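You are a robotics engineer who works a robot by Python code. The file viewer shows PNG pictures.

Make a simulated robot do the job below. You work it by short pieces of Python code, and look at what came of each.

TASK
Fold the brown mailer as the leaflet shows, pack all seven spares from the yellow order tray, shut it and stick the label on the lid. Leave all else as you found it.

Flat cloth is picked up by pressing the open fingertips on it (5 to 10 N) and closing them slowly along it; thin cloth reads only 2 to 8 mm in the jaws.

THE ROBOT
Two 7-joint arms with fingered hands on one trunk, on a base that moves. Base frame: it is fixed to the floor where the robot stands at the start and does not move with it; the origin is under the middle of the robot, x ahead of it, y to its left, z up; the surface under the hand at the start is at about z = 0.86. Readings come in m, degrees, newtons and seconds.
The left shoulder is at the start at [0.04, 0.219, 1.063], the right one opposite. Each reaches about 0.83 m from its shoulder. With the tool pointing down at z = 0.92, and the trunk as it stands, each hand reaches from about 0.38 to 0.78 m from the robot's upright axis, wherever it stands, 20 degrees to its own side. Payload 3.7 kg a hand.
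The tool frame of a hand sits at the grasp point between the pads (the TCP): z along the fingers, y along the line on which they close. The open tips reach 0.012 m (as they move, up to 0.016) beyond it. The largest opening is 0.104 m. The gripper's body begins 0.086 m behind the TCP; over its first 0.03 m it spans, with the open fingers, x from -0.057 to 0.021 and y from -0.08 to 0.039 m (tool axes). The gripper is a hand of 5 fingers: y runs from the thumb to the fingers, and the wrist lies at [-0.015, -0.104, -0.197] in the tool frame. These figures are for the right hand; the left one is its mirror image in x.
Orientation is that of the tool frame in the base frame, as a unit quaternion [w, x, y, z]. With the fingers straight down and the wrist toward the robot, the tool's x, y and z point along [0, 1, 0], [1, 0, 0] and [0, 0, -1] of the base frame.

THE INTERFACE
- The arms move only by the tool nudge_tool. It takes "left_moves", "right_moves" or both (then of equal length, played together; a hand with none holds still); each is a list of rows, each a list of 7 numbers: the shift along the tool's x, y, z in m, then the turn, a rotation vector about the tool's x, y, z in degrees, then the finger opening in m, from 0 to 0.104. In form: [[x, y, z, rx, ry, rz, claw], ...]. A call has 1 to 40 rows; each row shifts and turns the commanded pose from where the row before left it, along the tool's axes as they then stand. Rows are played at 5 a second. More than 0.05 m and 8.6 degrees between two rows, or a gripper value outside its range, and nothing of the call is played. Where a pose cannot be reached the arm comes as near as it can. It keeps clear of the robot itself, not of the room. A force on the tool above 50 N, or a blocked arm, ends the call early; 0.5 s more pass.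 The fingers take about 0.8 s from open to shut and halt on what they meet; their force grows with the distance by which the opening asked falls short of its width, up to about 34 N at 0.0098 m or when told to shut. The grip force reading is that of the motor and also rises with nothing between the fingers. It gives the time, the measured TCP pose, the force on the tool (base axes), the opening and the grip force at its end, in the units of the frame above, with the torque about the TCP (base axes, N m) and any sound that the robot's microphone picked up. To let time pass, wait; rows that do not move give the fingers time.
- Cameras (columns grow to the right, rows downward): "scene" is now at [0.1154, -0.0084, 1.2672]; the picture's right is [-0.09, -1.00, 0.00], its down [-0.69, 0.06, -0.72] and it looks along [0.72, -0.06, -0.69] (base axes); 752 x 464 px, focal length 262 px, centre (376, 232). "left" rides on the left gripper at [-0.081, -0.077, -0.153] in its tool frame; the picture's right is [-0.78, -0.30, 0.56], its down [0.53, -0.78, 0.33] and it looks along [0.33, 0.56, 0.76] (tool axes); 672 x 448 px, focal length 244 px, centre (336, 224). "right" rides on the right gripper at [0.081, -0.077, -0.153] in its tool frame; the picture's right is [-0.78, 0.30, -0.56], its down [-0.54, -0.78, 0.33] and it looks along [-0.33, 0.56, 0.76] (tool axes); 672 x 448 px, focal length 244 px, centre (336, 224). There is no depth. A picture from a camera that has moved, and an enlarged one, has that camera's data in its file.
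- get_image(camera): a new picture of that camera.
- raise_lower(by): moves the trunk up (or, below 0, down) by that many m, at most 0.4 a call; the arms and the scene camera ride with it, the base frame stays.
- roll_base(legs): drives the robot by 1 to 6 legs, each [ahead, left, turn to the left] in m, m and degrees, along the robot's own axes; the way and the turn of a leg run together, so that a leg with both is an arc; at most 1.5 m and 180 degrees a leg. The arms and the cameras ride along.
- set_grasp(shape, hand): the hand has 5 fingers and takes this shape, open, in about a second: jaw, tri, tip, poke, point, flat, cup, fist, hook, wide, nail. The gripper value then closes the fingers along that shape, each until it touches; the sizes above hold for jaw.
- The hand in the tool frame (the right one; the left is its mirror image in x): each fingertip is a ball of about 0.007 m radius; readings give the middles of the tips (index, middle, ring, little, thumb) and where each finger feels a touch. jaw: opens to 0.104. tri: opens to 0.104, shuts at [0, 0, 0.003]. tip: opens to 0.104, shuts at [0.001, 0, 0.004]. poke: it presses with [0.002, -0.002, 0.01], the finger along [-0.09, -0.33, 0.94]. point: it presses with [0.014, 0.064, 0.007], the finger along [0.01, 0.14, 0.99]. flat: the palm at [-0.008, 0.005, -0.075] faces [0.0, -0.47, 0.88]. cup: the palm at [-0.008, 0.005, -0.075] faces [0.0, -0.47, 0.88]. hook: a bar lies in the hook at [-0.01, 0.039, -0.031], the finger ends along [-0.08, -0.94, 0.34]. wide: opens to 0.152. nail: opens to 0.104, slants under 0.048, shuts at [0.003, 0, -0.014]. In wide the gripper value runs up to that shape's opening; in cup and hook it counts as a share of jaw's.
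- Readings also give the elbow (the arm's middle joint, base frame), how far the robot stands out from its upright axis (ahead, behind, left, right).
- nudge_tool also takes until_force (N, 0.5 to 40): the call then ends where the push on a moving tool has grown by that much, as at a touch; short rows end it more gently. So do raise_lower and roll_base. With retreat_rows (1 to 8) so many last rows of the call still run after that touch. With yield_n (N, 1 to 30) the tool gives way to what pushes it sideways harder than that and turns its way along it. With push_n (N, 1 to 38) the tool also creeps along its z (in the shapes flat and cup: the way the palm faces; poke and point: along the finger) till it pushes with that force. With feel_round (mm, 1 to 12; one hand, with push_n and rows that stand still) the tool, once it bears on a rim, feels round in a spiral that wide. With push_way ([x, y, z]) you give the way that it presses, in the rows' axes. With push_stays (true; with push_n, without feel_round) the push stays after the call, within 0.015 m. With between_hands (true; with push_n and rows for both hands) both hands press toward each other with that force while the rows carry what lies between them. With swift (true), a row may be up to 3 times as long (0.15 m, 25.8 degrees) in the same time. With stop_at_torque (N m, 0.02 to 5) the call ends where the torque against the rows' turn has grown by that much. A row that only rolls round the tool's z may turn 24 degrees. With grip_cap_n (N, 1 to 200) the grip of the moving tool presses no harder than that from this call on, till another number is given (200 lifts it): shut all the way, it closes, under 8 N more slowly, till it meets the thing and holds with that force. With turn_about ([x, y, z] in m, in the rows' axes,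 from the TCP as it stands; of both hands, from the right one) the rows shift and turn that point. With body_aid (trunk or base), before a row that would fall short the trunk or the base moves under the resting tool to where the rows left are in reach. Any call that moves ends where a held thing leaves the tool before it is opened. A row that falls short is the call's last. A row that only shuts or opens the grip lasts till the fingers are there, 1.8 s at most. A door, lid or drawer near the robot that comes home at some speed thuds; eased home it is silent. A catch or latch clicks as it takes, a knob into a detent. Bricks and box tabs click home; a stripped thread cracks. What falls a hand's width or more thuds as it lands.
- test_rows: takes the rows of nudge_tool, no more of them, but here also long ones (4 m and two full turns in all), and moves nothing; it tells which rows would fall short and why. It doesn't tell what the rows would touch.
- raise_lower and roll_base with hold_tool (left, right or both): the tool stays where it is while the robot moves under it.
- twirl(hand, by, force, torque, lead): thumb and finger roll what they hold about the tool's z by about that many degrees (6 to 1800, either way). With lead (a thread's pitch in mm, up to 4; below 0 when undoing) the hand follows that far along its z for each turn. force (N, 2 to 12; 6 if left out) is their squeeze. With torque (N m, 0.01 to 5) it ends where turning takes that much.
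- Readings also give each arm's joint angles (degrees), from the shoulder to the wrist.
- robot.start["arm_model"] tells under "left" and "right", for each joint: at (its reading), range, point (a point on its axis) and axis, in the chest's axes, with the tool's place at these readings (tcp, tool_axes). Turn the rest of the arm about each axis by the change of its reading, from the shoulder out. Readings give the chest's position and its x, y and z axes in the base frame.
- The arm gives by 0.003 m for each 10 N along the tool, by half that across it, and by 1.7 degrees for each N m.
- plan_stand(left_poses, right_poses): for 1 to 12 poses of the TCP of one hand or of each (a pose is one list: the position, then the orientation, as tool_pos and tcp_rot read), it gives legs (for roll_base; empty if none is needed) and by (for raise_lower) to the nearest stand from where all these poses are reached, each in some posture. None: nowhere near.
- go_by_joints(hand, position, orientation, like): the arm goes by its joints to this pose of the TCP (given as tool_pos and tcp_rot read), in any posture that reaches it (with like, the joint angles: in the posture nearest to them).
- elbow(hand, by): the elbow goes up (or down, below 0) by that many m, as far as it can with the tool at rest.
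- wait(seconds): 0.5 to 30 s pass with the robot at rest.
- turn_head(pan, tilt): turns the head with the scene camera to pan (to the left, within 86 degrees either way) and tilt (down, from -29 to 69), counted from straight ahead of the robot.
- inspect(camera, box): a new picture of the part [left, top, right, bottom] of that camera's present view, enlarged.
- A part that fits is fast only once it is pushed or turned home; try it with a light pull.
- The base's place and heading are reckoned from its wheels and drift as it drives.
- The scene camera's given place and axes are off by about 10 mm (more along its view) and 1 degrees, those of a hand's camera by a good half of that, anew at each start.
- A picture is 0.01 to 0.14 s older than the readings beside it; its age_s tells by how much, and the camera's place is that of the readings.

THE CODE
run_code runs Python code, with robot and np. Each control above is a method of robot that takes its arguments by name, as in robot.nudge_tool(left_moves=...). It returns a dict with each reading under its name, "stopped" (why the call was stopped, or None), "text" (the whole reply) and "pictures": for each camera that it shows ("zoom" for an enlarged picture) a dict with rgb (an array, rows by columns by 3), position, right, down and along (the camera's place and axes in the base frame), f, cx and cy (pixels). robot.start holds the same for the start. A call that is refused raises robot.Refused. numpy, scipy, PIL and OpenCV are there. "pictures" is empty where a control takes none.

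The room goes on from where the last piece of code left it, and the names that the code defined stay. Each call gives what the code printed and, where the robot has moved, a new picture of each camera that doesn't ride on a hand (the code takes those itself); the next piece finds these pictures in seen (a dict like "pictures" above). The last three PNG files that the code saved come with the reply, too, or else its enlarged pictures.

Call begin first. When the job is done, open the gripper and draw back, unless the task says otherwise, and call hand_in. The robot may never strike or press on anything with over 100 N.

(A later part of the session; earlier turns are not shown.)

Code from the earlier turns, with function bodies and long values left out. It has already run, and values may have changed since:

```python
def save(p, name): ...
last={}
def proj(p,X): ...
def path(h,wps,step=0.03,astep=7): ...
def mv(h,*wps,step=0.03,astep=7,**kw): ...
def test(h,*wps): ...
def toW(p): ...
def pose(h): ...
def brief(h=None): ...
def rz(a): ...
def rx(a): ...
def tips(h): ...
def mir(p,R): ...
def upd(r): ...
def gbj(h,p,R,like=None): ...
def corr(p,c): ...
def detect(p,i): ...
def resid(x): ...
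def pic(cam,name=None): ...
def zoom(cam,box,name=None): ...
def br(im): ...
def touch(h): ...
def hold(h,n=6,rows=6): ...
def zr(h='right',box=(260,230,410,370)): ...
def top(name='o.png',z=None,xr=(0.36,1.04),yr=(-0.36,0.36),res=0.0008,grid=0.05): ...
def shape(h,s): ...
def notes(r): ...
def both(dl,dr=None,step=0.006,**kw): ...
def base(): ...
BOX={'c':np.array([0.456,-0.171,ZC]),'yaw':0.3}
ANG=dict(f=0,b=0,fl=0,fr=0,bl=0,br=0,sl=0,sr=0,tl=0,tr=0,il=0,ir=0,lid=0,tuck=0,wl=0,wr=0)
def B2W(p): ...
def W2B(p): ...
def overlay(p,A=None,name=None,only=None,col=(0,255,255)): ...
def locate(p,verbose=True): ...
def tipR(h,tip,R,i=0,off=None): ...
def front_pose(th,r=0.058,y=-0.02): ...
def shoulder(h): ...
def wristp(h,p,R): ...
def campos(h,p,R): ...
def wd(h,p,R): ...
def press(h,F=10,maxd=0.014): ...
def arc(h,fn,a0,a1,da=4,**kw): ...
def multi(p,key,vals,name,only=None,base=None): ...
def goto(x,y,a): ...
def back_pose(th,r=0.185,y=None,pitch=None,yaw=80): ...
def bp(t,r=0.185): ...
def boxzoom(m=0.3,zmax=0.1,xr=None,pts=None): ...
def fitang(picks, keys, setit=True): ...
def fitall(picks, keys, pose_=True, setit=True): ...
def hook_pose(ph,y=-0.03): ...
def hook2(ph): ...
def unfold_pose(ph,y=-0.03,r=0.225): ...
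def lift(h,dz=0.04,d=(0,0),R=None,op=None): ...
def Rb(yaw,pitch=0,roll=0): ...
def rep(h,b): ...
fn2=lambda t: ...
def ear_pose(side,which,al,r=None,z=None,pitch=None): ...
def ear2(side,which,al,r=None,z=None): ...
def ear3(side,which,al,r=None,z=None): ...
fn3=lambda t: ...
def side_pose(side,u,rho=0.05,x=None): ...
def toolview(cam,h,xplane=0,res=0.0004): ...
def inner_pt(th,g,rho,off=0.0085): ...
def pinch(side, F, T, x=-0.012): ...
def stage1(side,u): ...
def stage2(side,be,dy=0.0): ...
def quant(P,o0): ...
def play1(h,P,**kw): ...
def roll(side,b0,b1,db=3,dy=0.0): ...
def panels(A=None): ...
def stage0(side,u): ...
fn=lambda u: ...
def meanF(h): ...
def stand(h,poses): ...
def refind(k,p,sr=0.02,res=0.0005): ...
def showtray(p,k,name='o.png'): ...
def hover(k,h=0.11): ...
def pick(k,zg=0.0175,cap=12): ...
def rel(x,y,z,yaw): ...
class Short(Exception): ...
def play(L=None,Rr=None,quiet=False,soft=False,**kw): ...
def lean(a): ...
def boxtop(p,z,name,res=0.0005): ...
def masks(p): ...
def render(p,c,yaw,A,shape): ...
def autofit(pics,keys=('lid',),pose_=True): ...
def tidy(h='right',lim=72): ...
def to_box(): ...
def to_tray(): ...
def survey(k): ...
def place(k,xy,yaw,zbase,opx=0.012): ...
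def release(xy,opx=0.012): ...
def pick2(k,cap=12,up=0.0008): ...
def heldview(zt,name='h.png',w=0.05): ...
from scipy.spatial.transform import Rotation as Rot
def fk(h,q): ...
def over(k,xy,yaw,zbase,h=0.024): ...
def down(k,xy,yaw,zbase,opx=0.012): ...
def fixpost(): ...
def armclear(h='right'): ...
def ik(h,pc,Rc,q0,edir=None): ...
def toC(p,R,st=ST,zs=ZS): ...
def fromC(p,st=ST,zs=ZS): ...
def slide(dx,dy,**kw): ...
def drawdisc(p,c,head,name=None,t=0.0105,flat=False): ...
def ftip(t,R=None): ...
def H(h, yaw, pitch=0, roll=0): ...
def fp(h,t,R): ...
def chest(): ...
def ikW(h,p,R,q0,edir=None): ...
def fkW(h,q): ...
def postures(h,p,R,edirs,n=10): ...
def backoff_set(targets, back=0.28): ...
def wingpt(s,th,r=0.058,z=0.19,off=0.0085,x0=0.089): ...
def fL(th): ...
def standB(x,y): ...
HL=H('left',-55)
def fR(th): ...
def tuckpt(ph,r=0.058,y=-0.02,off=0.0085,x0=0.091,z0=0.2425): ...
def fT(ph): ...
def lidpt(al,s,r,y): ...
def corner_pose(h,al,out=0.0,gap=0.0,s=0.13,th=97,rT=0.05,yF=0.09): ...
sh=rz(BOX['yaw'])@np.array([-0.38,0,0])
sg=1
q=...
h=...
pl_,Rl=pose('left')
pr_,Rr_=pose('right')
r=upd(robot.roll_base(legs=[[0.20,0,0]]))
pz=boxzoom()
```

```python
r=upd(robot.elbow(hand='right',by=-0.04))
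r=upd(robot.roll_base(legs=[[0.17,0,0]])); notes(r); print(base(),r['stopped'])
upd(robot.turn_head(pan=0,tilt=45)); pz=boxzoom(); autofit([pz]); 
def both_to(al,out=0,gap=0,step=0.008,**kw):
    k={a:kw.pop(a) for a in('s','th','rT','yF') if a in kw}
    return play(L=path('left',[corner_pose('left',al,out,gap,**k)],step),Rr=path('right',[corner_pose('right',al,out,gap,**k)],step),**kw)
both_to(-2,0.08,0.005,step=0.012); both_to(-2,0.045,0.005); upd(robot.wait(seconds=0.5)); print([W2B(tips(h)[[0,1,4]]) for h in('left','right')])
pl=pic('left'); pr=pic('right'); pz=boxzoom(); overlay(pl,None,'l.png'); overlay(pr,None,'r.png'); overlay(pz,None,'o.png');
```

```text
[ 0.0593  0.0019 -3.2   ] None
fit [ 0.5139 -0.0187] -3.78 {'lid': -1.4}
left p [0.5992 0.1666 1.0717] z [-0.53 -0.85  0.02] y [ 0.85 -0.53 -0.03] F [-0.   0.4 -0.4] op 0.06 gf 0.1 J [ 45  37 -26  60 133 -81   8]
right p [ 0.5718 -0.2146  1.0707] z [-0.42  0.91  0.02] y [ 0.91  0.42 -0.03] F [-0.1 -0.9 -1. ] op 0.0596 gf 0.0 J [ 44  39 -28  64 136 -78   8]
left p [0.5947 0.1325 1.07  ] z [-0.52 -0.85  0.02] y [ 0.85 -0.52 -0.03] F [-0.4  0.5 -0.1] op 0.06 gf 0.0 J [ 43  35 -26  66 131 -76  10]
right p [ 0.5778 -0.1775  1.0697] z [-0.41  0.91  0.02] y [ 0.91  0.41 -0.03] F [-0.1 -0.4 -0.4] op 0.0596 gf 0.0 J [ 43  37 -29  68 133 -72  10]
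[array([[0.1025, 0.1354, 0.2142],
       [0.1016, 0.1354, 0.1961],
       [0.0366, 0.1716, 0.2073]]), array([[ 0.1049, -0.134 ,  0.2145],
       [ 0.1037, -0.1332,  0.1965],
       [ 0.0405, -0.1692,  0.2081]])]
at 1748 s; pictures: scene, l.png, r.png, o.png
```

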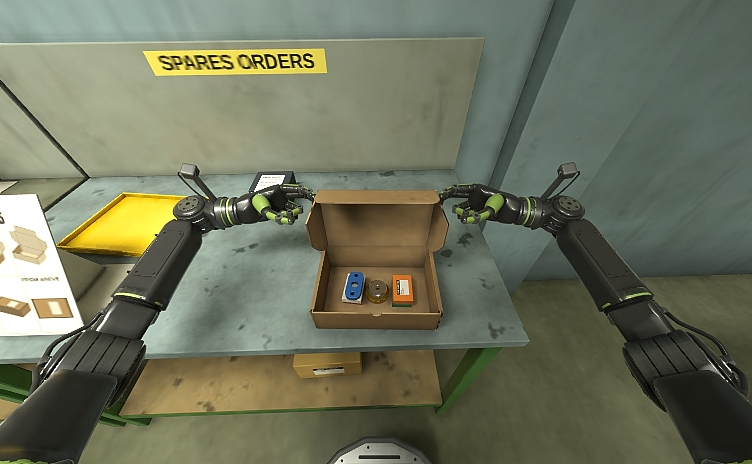

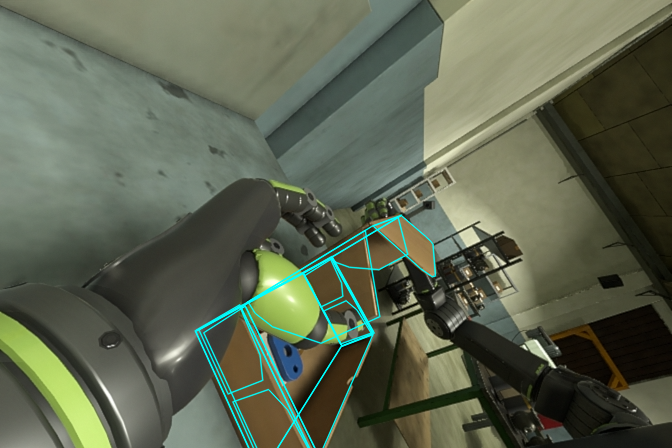

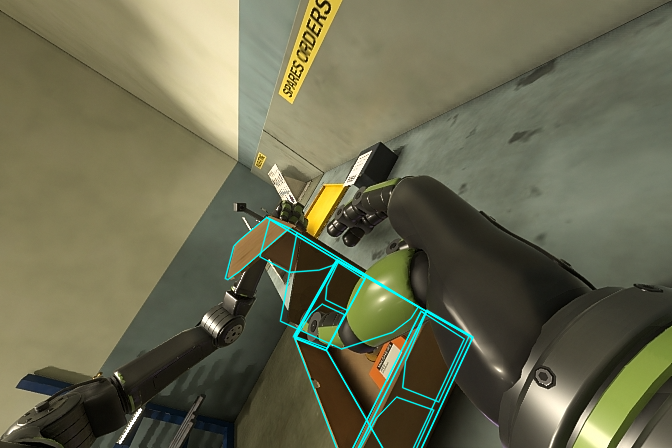

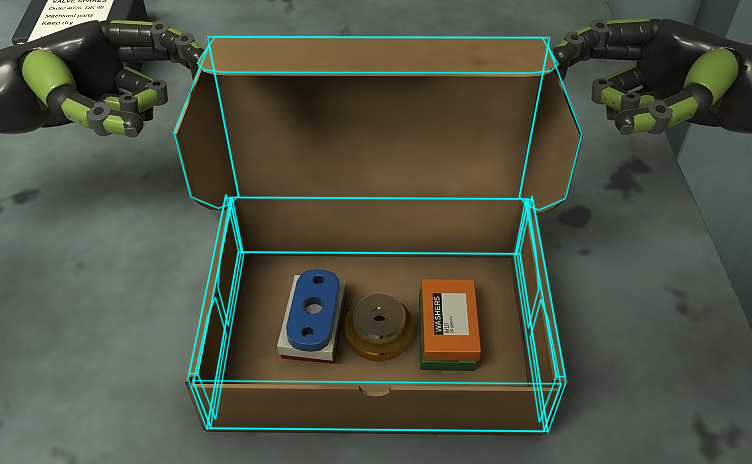

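```python
both_to(-2,0.0,0.003,step=0.005,until_force=5); print(meanF('left'),meanF('right'),touch('left'),touch('right')); print([W2B(tips(h)[[0,1,4]]) for h in('left','right')])
pz=boxzoom(); overlay(pz,{'wl':97,'wr':97},'o.png',only=['wl','wr']);
```

```text
left p [0.5919 0.0848 1.0707] z [-0.54 -0.84  0.02] y [ 0.84 -0.54 -0.03] F [-0.6  0.   0.4] op 0.0566 gf 0.1 J [ 44  31 -28  68 128 -72  12]
right p [ 0.5777 -0.133   1.0717] z [-0.42  0.91  0.01] y [ 0.91  0.42 -0.02] F [ 0.9 -0.9  0.3] op 0.0572 gf 0.0 J [ 43  34 -32  72 132 -68  11]
[-0.65  1.34  0.32] [ 0.33 -0.75 -0.26] [None, None, None, None, [-0.0003, -0.0318, 0.0091]] [None, None, None, None, [-0.0005, -0.0321, 0.0093]]
[array([[0.0998, 0.0882, 0.2151],
       [0.099 , 0.0885, 0.1973],
       [0.0376, 0.1237, 0.2076]]), array([[ 0.1   , -0.0892,  0.2162],
       [ 0.1009, -0.0882,  0.198 ],
       [ 0.0382, -0.1264,  0.2096]])]
at 1752 s; pictures: scene, o.png
```

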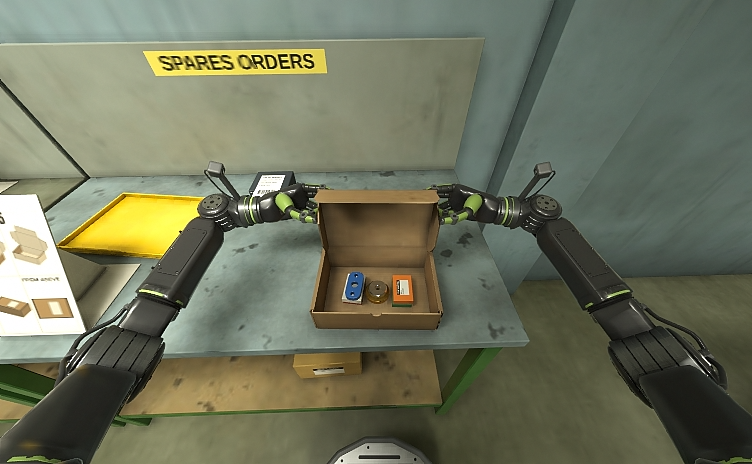

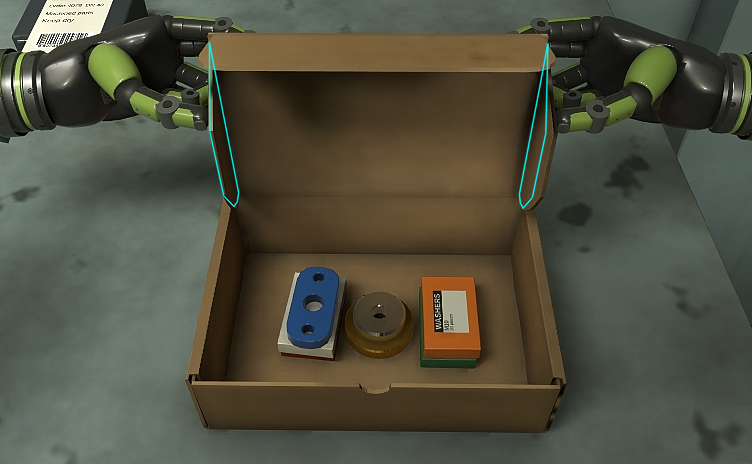

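```python
OUT={'left':-0.0015,'right':-0.0055}
def cp(h,al,gap=0.0,out=0): return corner_pose(h,al,OUT[h]+out,gap)
def swing(a0,a1,da=2.5,**kw):
    als=np.linspace(a0,a1,int(np.ceil(abs(a1-a0)/da))+1)[1:]
    return play(L=path('left',[cp('left',a) for a in als],0.02),Rr=path('right',[cp('right',a) for a in als],0.02),quiet=True,**kw)
play(L=path('left',[cp('left',-2)],0.003),Rr=path('right',[cp('right',-2)],0.003),quiet=True); ims=[]
for a0,a1 in((-2,15),(15,30)):
    r=swing(a0,a1); fl,fr=meanF('left'),meanF('right'); print(a1,r['stopped'],fl,fr)
    pz=boxzoom(); ims.append(overlay(pz,{'wl':99,'wr':99,'lid':a1},'o%d.png'%a1,only=['wl','wr','lid','tuck','f']))
    if max(np.linalg.norm(fl),np.linalg.norm(fr))>5: break
```

```text
15 None [0.84 0.45 0.59] [ 0.47 -1.13  0.23]
30 None [1.3  0.35 0.34] [ 0.01 -0.49  0.11]
at 1759 s; pictures: scene, o15.png, o30.png
```

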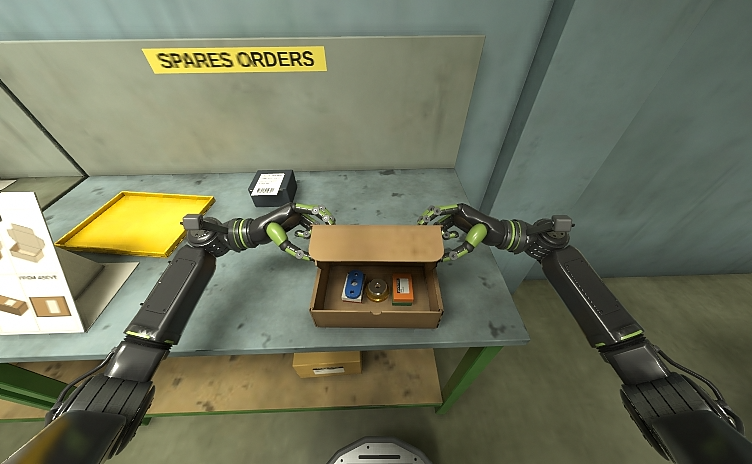

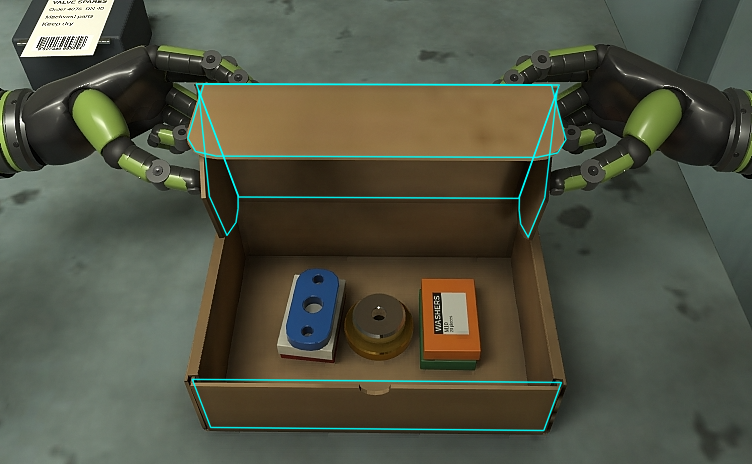

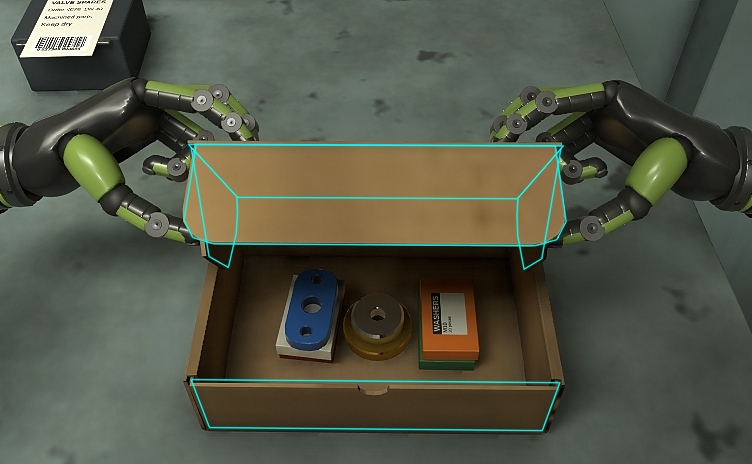

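```python
for a0,a1 in((30,45),(45,58)):
    r=swing(a0,a1); fl,fr=meanF('left'),meanF('right'); print(a1,r['stopped'],fl,fr,np.round(last['left_joint angles']),np.round(last['right_joint angles']))
    if max(np.linalg.norm(fl),np.linalg.norm(fr))>5: break
ANG.update(lid=a1,wl=97,wr=97); pz=boxzoom(); overlay(pz,None,'o.png',only=['lid','tuck','f']); pl=pic('left','l.png'); pr=pic('right','r.png')
```

```text
45 None [0.32 0.76 1.19] [ 0.17 -1.25  0.37] [ 23.  32. -15.  88. 127. -73. -32.] [ 23.  34. -18.  90. 129. -68. -34.]
58 None [0.73 0.95 0.95] [ 0.15 -1.12  0.58] [ 19.  30. -12.  89. 126. -76. -47.] [ 19.  32. -15.  91. 128. -71. -48.]
at 1765 s; pictures: scene, o.png, l.png, r.png
```

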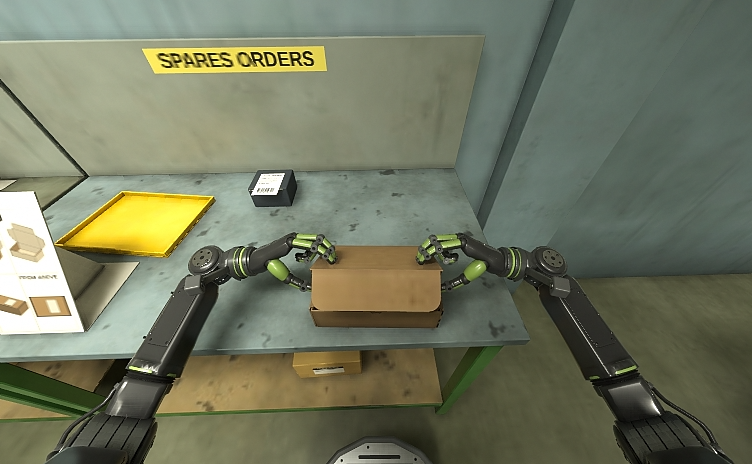

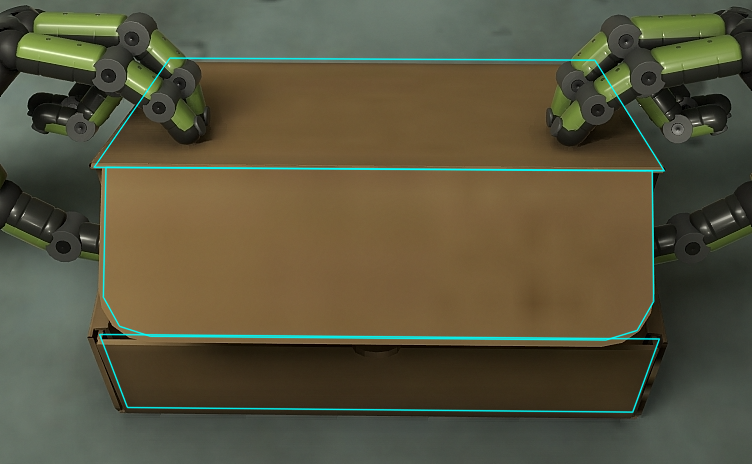

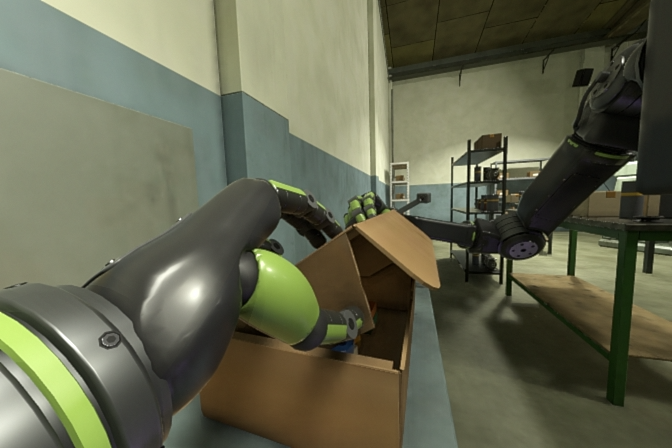

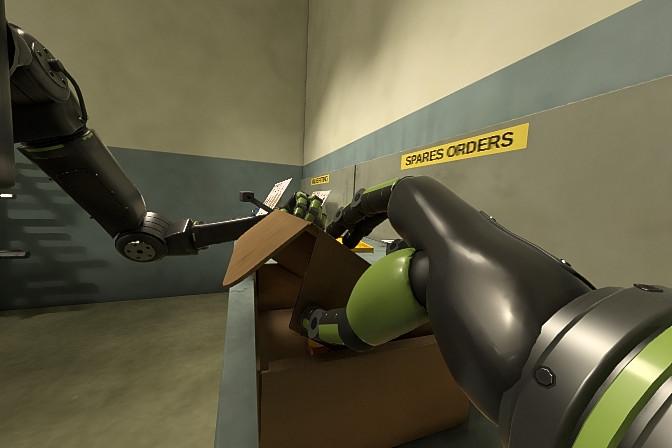

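```python
pz=boxzoom(); autofit([pz],keys=('lid','tuck'))
def ftpose(h,F,T,es):
    sg=1 if h=='left' else -1; y=np.array(F)-T; d=np.linalg.norm(y); y/=d; x=-sg*np.array(es); x=x-(x@y)*y; x/=np.linalg.norm(x); z=np.cross(x,y)
    R=rz(BOX['yaw'])@np.stack([x,y,z],1); return B2W((F+T)/2)-R[:,2]*0.0035,R,d-0.014
def presspose(al,gap=0.0,s=0.13,yF=0.08):
    return ftpose('left',lidpt(al,s,-0.0085-gap,yF),lidpt(al,s,0.028-gap,0.152),lidpt(al,1,0,0)-lidpt(al,0,0,0))
print(presspose(58)[2],W2B(wristp('left',*presspose(58)[:2])),W2B(wristp('left',*presspose(90)[:2])))
mv('left',presspose(58),step=0.005,astep=4); print(meanF('left'),touch('left'),W2B(tips('left')[[0,1,4]]))
mv('right',cp('right',58,0.004),cp('right',58,0.012,0.03),cp('right',58,0.02,0.09),step=0.01); print(meanF('left'))
pl=pic('left','l.png'); pr=pic('right','r.png')
```

```text
fit [ 0.5123 -0.0183] -4.14 {'lid': 57.0, 'tuck': 70.2}
0.06672329279706075 [0.0522 0.2994 0.2415] [-0.03    0.2994  0.1991]
left p [0.4919 0.1013 1.004 ] z [-0.5  -0.42 -0.76] y [ 0.17 -0.91  0.38] F [1.3 0.3 1. ] op 0.0654 gf 0.1 J [ 44  33 -28  82 114 -94 -35]
[ 1.28 -0.1   1.16] [None, [0.0049, 0.0408, 0.0121], None, None, None] [[-0.0292  0.0806  0.1588]
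 [-0.0129  0.0802  0.1489]
 [-0.04    0.1538  0.1222]]
right p [ 0.4684 -0.21    1.0009] z [-0.14  0.93 -0.34] y [0.51 0.36 0.78] F [-0.2 -0.1 -0.3] op 0.0737 gf 0.0 J [ 14  36  -5  84 137 -80 -52]
[ 0.71 -0.14  0.2 ]
at 1771 s; pictures: scene, l.png, r.png
```

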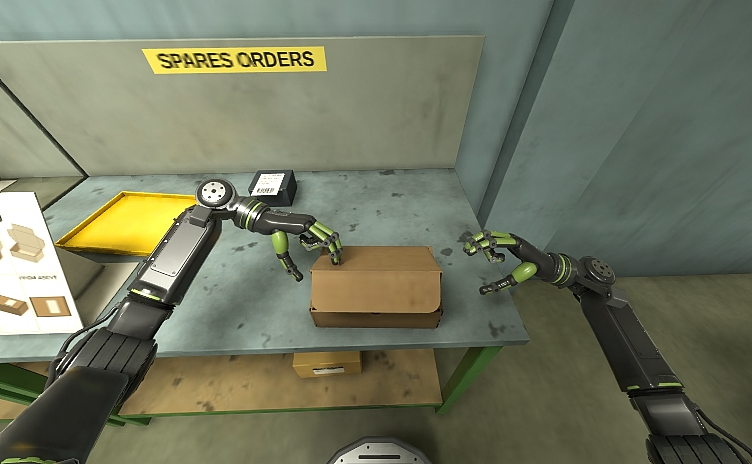

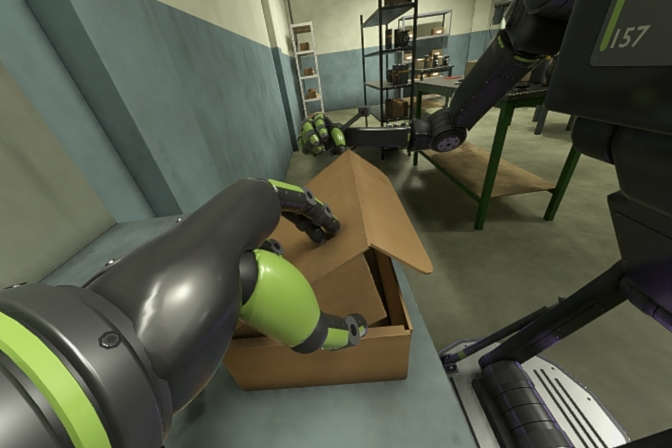

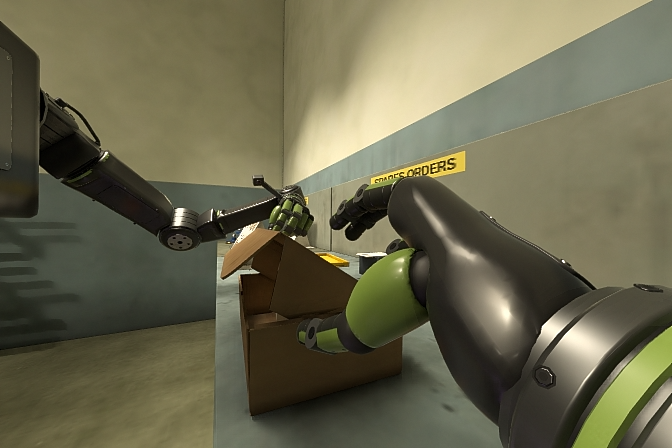

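```python
pL0=pose('left')[0]
r=upd(robot.roll_base(legs=[[-0.09,0,0],[0,0,-14]],hold_tool='left')); notes(r); print(base(),r['stopped'],pose('left')[0]-pL0); brief('left'); print(meanF('left'))
shape('right','point'); upd(robot.turn_head(pan=14,tilt=45))
RT=Rb(25,15)
w=[fp('right',[-0.08,-0.26,0.20],Rb(50,30)),fp('right',[-0.135,-0.12,0.18],RT),fp('right',[-0.135,-0.01,0.15],RT),fp('right',[-0.0845,-0.01,0.099],RT)]
print([round(wd('right',*x),3) for x in w],Rot.from_matrix(pose('right')[1].T@w[0][1]).magnitude()*57.3); test('right',*w)
pz=boxzoom(); autofit([pz],keys=('lid','tuck')); overlay(pz,None,'o.png',only=['lid','tuck','f']);
```

```text
[ -0.0321   0.0088 -16.9   ] None [-0.0003  0.0033  0.0006]
left p [0.4913 0.1045 1.0045] z [-0.5  -0.42 -0.75] y [ 0.17 -0.9   0.39] F [1.1 0.3 0.9] op 0.0647 gf 0.1 J [ 44  42 -22  68 116 -96 -43]
[ 0.59 -0.02  0.63]
right point 0.0001 [[0.0145, 0.0625, 0.001], [-0.0105, -0.0072, -0.0556], [-0.0246, -0.0115, -0.0566], [-0.0378, -0.0116, -0.0622], [0.0178, 0.0332, -0.026]]
[np.float64(0.414), np.float64(0.238), np.float64(0.265), np.float64(0.322)] 49.41376609903146
every row is in reach
right fingertips at the last pose, as now bent (base frame): [[0.445, -0.091, 0.957], [0.388, -0.151, 0.999], [0.393, -0.166, 1.003], [0.398, -0.177, 1.007], [0.413, -0.105, 0.979]]
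fit [ 0.5107 -0.0181] -4.21 {'lid': 57.6, 'tuck': 67.5}
at 1779 s; pictures: scene, o.png
```

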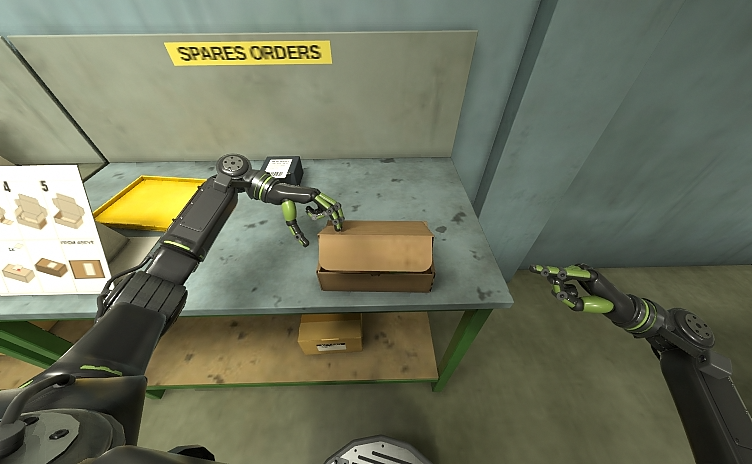

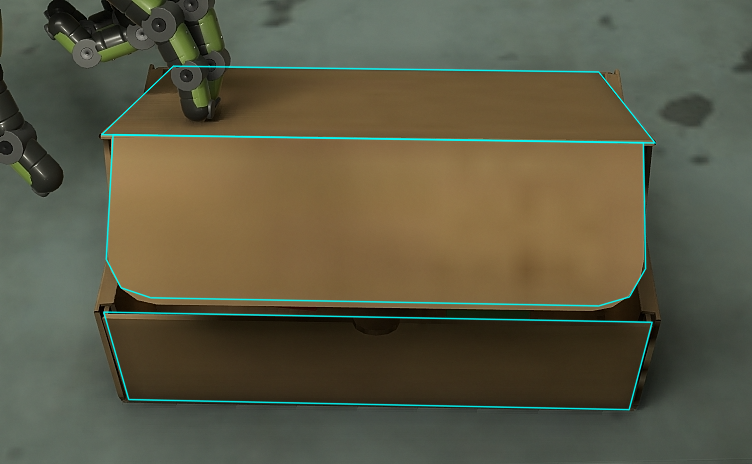

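```python
ANG.update(lid=57.6,tuck=72)
def tk(al,ph,r=0.058,off=0.0085,y=-0.005):
    C=lidpt(al,0.166,0,y); t=np.radians(al+ph); return C+r*np.array([-np.sin(t),0,np.cos(t)])+off*np.array([np.cos(t),0,np.sin(t)])
w=[fp('right',[-0.06,-0.26,0.21],Rb(50,30)),fp('right',[-0.05,-0.13,0.215],RT),fp('right',[-0.075,-0.005,0.20],RT),fp('right',tk(57.6,72,off=0.016),RT)]
print([round(wd('right',*x),3) for x in w]); mv('right',*w,step=0.02,astep=6); upd(robot.wait(seconds=0.5)); print(W2B(tips('right')[0]),tk(57.6,72,off=0.016))
def sideview(name='l.png',A=None):
    pl=pic('left'); uv=proj(pl,B2W([-0.08,0.06,0.11])); z_=zoom('left',[uv[0]-120,uv[1]-85,uv[0]+120,uv[1]+75]); overlay(z_,A,name,only=['tuck','f']); return z_
sideview();
```

```text
[np.float64(0.427), np.float64(0.321), np.float64(0.316), np.float64(0.289)]
right p [ 0.346  -0.0524  0.9861] z [ 0.24  0.09 -0.97] y [0.9  0.34 0.26] F [0.3 0.2 0.8] op 0.0001 gf 0.2 J [ 45  19 -61 132  20 -88  44]
[-0.1146 -0.0103  0.1342] [-0.11   -0.005   0.1413]
at 1786 s; pictures: scene, l.png
```

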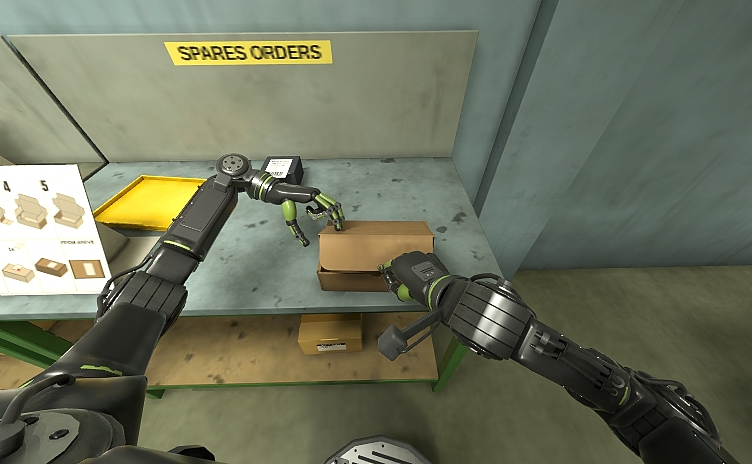

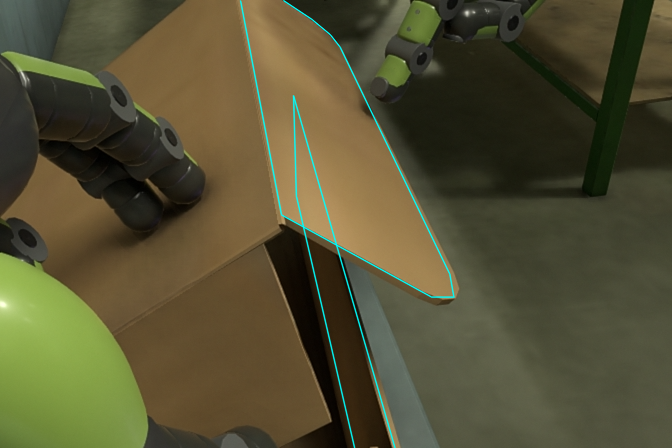

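```python
mv('right',fp('right',tk(57.6,72,r=0.056,off=0.012),RT),step=0.004); upd(robot.wait(seconds=0.5)); print(W2B(tips('right')[0])-tk(57.6,72,r=0.056,off=0.012))
def fK(ph): return fp('right',tk(57.6,ph,r=0.056),RT)
r=arc('right',fK,70,88,3); print(r['stopped'],meanF('right'),meanF('left'),W2B(tips('right')[0])-tk(57.6,88,r=0.056))
sideview(A={'tuck':88});
```

```text
right p [ 0.35   -0.0509  0.9851] z [ 0.24  0.09 -0.97] y [0.9  0.34 0.26] F [-0.3 -0.6  0. ] op 0.0001 gf 0.1 J [ 45  18 -61 131  20 -88  43]
[-0.0046 -0.0036 -0.0061]
None [-1.23  0.7   1.21] [-0.21 -0.04  0.24] [-0.0002 -0.0018 -0.0002]
at 1791 s; pictures: scene, l.png
```

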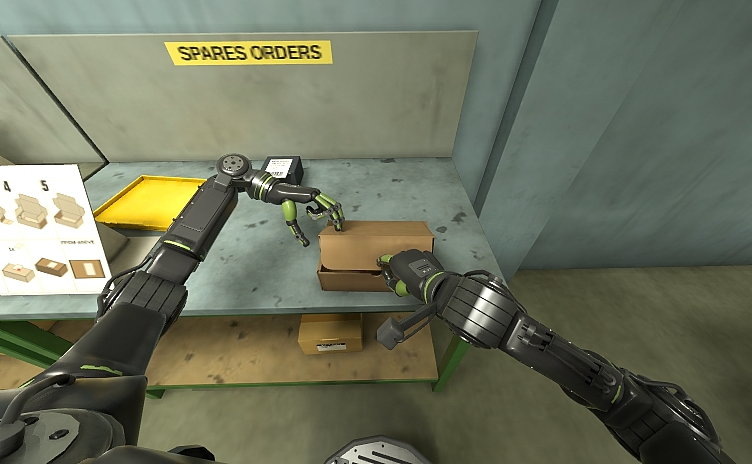

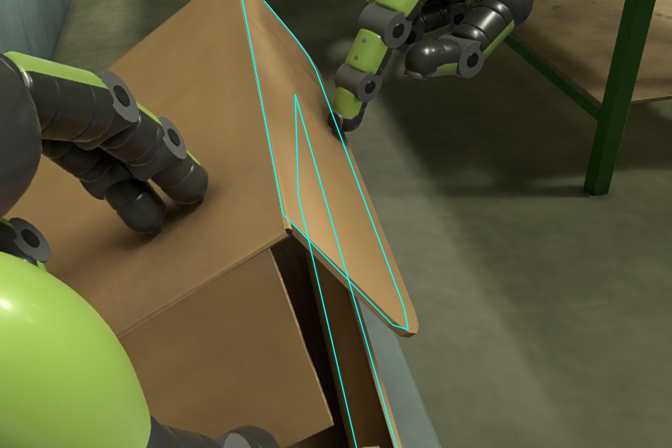

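```python
def fK(ph): return fp('right',tk(58.3,ph,r=0.056-0.003*(ph-88)/16),RT)
r=arc('right',fK,88,97,3); print(r['stopped'],meanF('right'),meanF('left'))
r=arc('right',fK,97,104,2.5); print(r['stopped'],meanF('right'),meanF('left'),W2B(tips('right')[0]))
z_=sideview(A={'tuck':104,'lid':58.5}); pz=boxzoom(); overlay(pz,{'tuck':104,'lid':58.5},'o.png',only=['lid','tuck','f']);
```

```text
None [-2.33 -0.53  0.63] [ 0.12 -0.19 -0.16]
None [-2.65 -0.82  1.52] [ 0.14 -0.08 -0.29] [-0.0834 -0.0053  0.1155]
at 1795 s; pictures: scene, l.png, o.png
```

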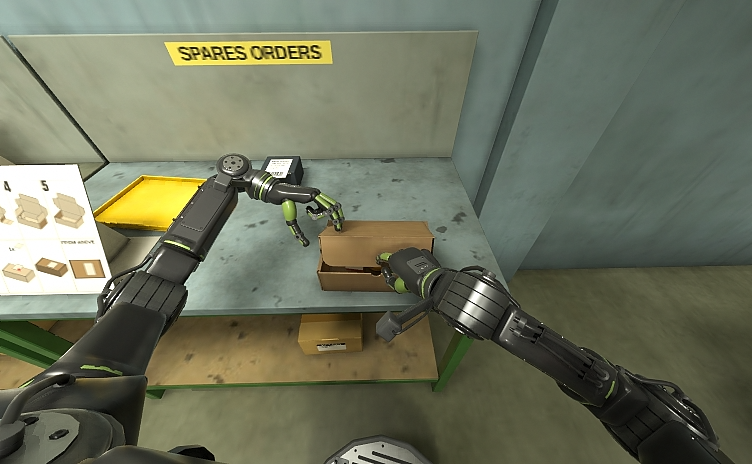

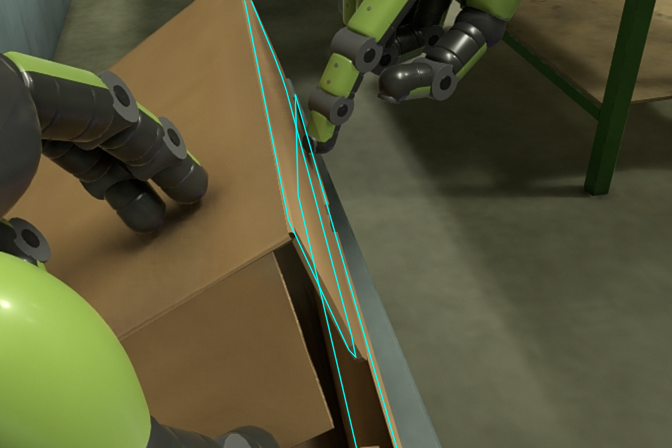

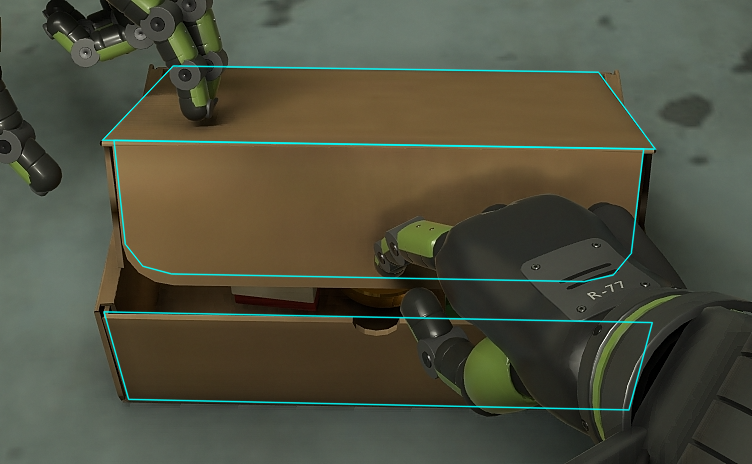

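```python
mv('right',fp('right',tk(58.5,107.5,r=0.053),RT),step=0.002,quiet=True)
def close_step(a0,a1,ph,r=0.053):
    als=np.linspace(a0,a1,int(np.ceil((a1-a0)/1.0))+1)[1:]
    return play(L=path('left',[presspose(a) for a in als],0.02),Rr=path('right',[fp('right',tk(a,ph,r),RT) for a in als],0.02),quiet=True)
r=close_step(58.5,62.5,107.5); print(r['stopped'],meanF('right'),meanF('left'))
z_=sideview(A={'tuck':105,'lid':63}); save(z_,'l0.png'); pz=boxzoom(); save(pz,'o.png')
```

```text
None [-2.38  0.54  0.92] [0.34 0.42 0.52]
at 1799 s; pictures: scene, l.png, l0.png, o.png
```

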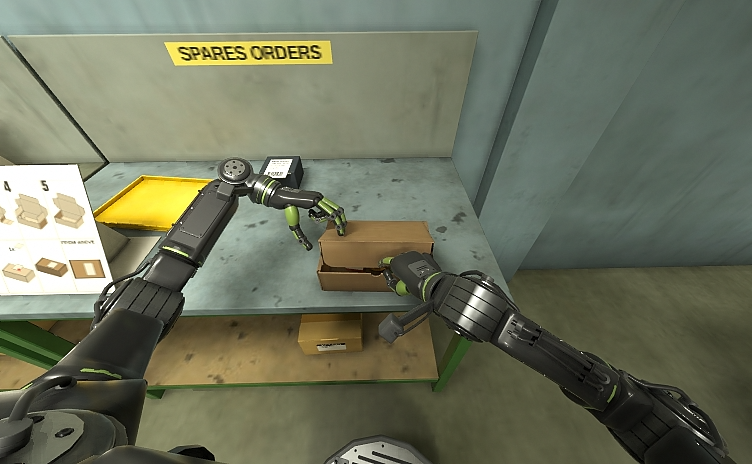

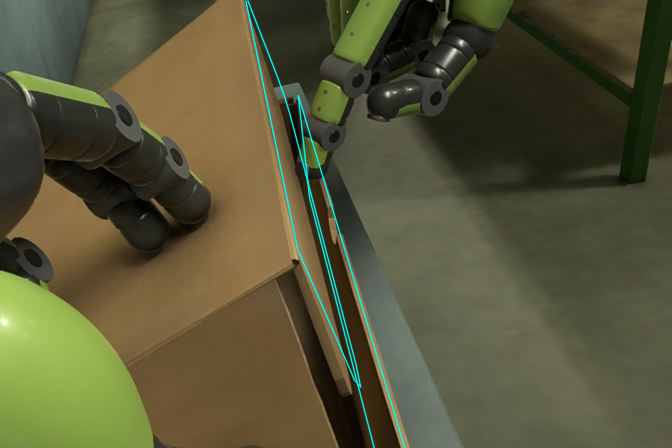

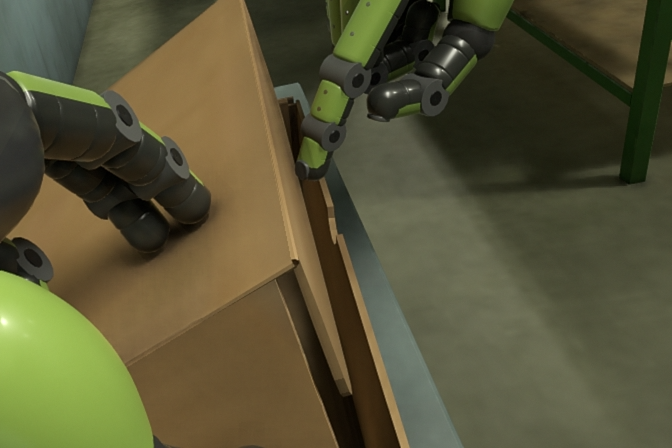

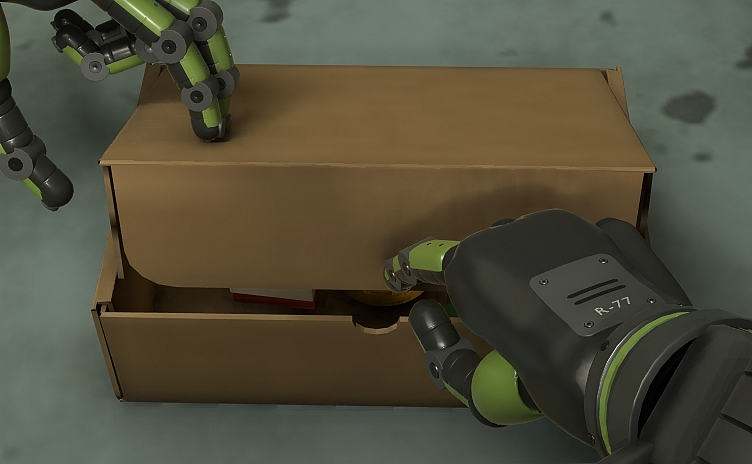

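```python
r=close_step(62.5,67,105,r=0.051); print(r['stopped'],meanF('right'),meanF('left'))
t67=tk(67,105,0.051); als=np.linspace(67,73,7)[1:]
r=play(L=path('left',[presspose(a) for a in als],0.02),Rr=path('right',[fp('right',t67+np.array([-0.003,0,0.001])*(a-67)/6,RT) for a in als],0.02),quiet=True); print(r['stopped'],meanF('right'),meanF('left'))
z_=sideview(); save(z_,'l.png')
if not r['stopped']:
    mv('right',fp('right',t67+[-0.014,0,0.004],RT),step=0.003,quiet=True); print(meanF('right'),meanF('left'))
z_=sideview('l1.png'); save(z_,'l1.png'); pz=boxzoom(); save(pz,'o.png')
```

```text
None [-1.65 -0.34  0.27] [0.21 0.06 1.32]
None [-0.08 -0.25 -0.01] [ 1.6  -0.04  2.46]
[-0.17 -0.07  0.13] [1.03 0.1  2.1 ]
at 1807 s; pictures: scene, l.png, l1.png, o.png
```

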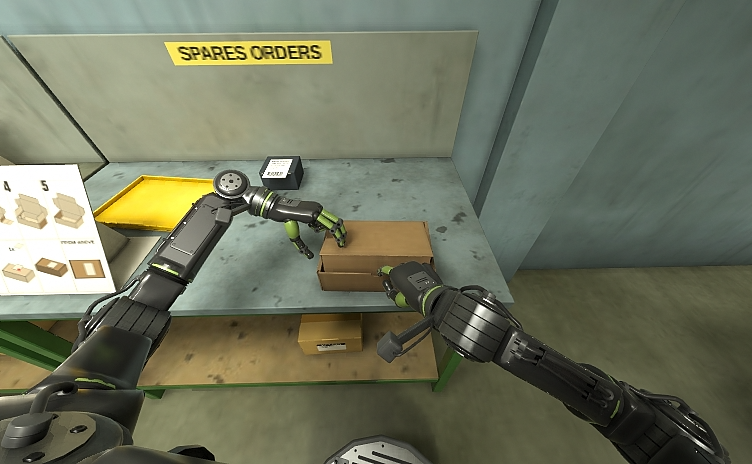

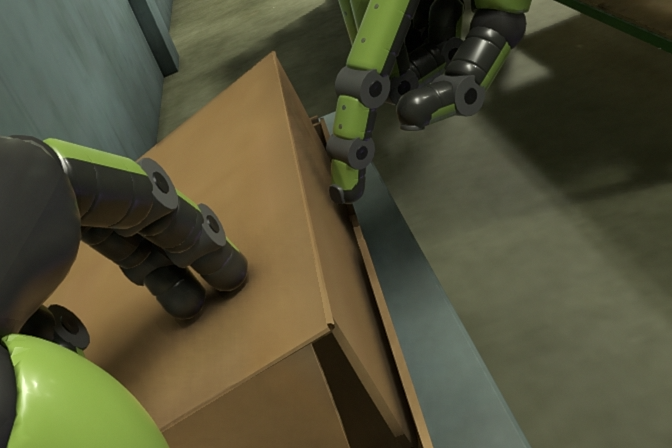

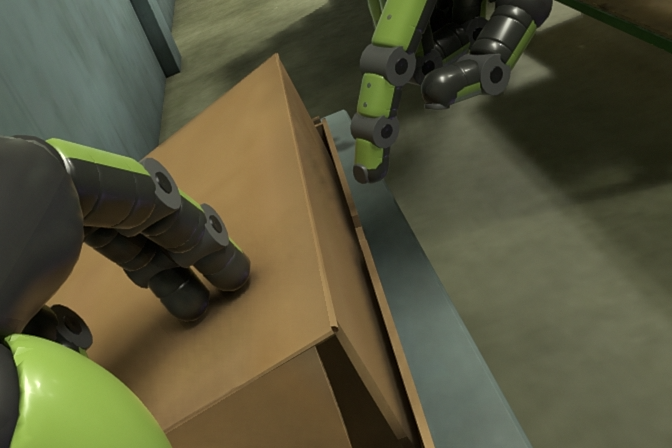

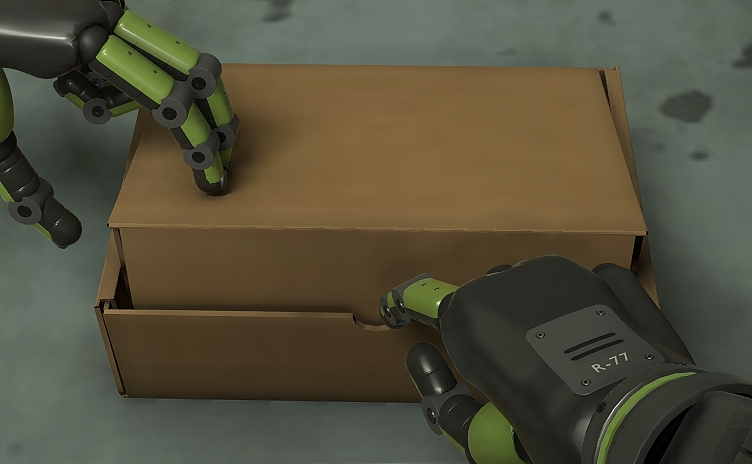

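```python
mv('right',fp('right',[-0.10,-0.005,0.16],RT),fp('right',[-0.06,-0.06,0.20],RT),fp('right',[-0.05,-0.24,0.20],Rb(45,15)),step=0.02)
ANG.update(lid=73,tuck=99,wl=90,wr=90); pz=boxzoom(); autofit([pz],keys=('lid',))
for a0,a1 in((73,80),(80,86),(86,89),(89,91)):
    r=arc('left',presspose,a0,a1,1.5); f=meanF('left'); print(a1,r['stopped'],f,W2B(tips('left')[[0,1]])[:,2],touch('left'))
    if np.linalg.norm(f)>9: break
z_=sideview('l.png'); save(z_,'l.png'); pz=boxzoom(); save(pz,'o.png'); pr=pic('right','r.png')
```

```text
right p [ 0.4053 -0.3034  1.0439] z [ 0.19  0.17 -0.97] y [0.74 0.62 0.26] F [ 0.3 -0.4  0.6] op 0.0961 gf 0.1 J [ 48  48 -31 104  86 -70 -20]
fit [ 0.5109 -0.0175] -4.03 {'lid': 72.9}
80 None [-0.11 -0.89  2.37] [0.1098 0.1063] [None, [0.0075, 0.0407, 0.0119], None, None, None]
86 None [0.47 0.65 1.8 ] [0.0944 0.0923] [None, [0.0124, 0.0404, 0.0125], None, None, None]
89 None [ 0.08 -0.12  1.51] [0.0872 0.0869] [None, [0.0079, 0.0411, 0.0113], None, None, None]
91 None [-0.71 -0.59  2.24] [0.0839 0.0842] [None, [0.0081, 0.0402, 0.0125], None, None, None]
at 1819 s; pictures: scene, l.png, o.png, r.png
```

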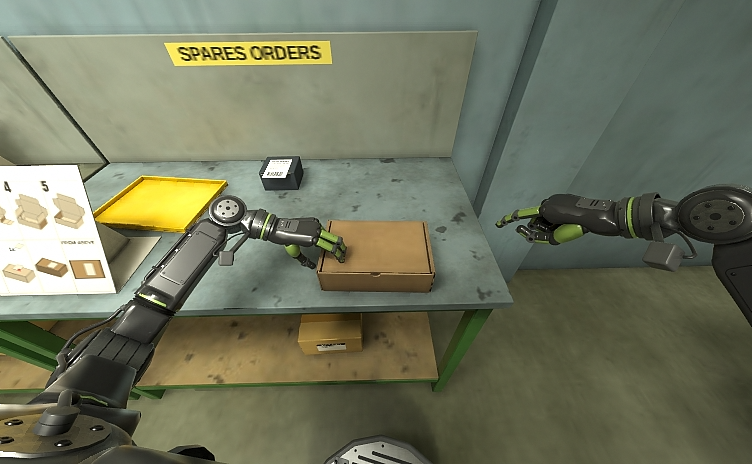

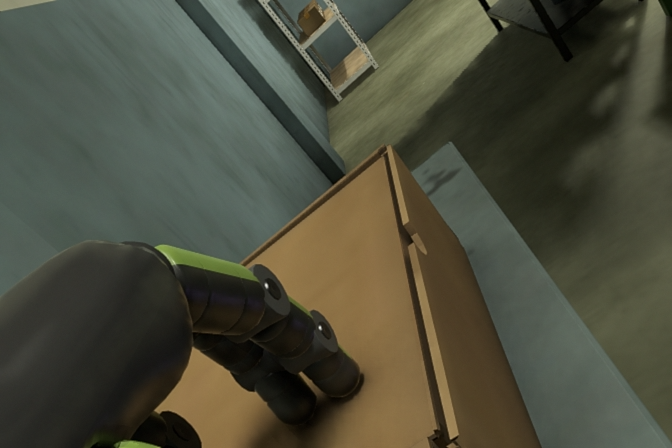

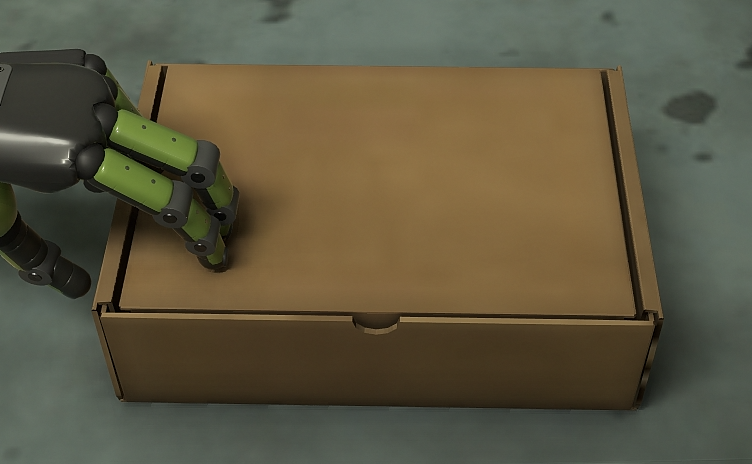

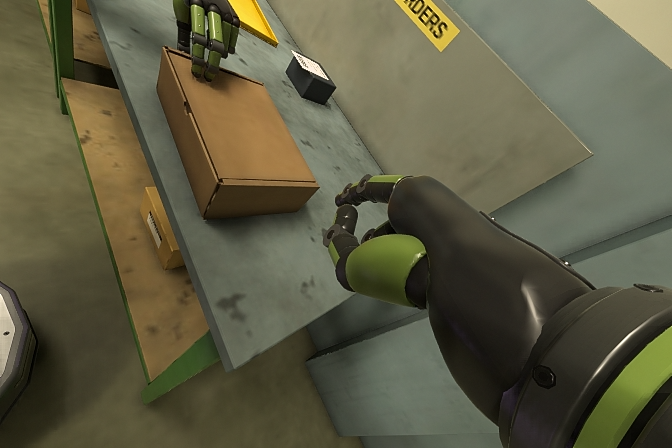

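```python
for a0,a1 in((91,92),(92,93),(93,94)):
    r=arc('left',presspose,a0,a1,0.5); f=meanF('left'); print(a1,r['stopped'],f,W2B(tips('left')[[0,1]])[:,2])
    if np.linalg.norm(f)>6: break
p,R=pose('left'); mv('left',(p+[0,0,0.012],R),step=0.003,quiet=True); print(meanF('left')); mv('left',(p+[0,0.02,0.06],R),step=0.01); upd(robot.wait(seconds=3))
ANG.update(lid=90,tuck=90); pz=boxzoom(); save(pz,'o.png'); multi(pz,'lid',[84,87,90],'o2.png'); z_=sideview(); save(z_,'l.png')
```

```text
92 None [-1.36  0.38  3.1 ] [0.0807 0.0799]
93 None [-1.97  1.59  5.29] [0.0797 0.0798]
94 None [-1.09  3.17 10.72] [0.0808 0.0811]
[0.14 0.26 0.2 ]
left p [0.4751 0.1239 0.9892] z [ 0.03 -0.46 -0.89] y [-0.09 -0.88  0.46] F [-1.3  0.1  0.3] op 0.0643 gf 0.1 J [ 23  51  -7  95 111 -79 -65]
at 1829 s; pictures: scene, o.png, o2.png, l.png
```

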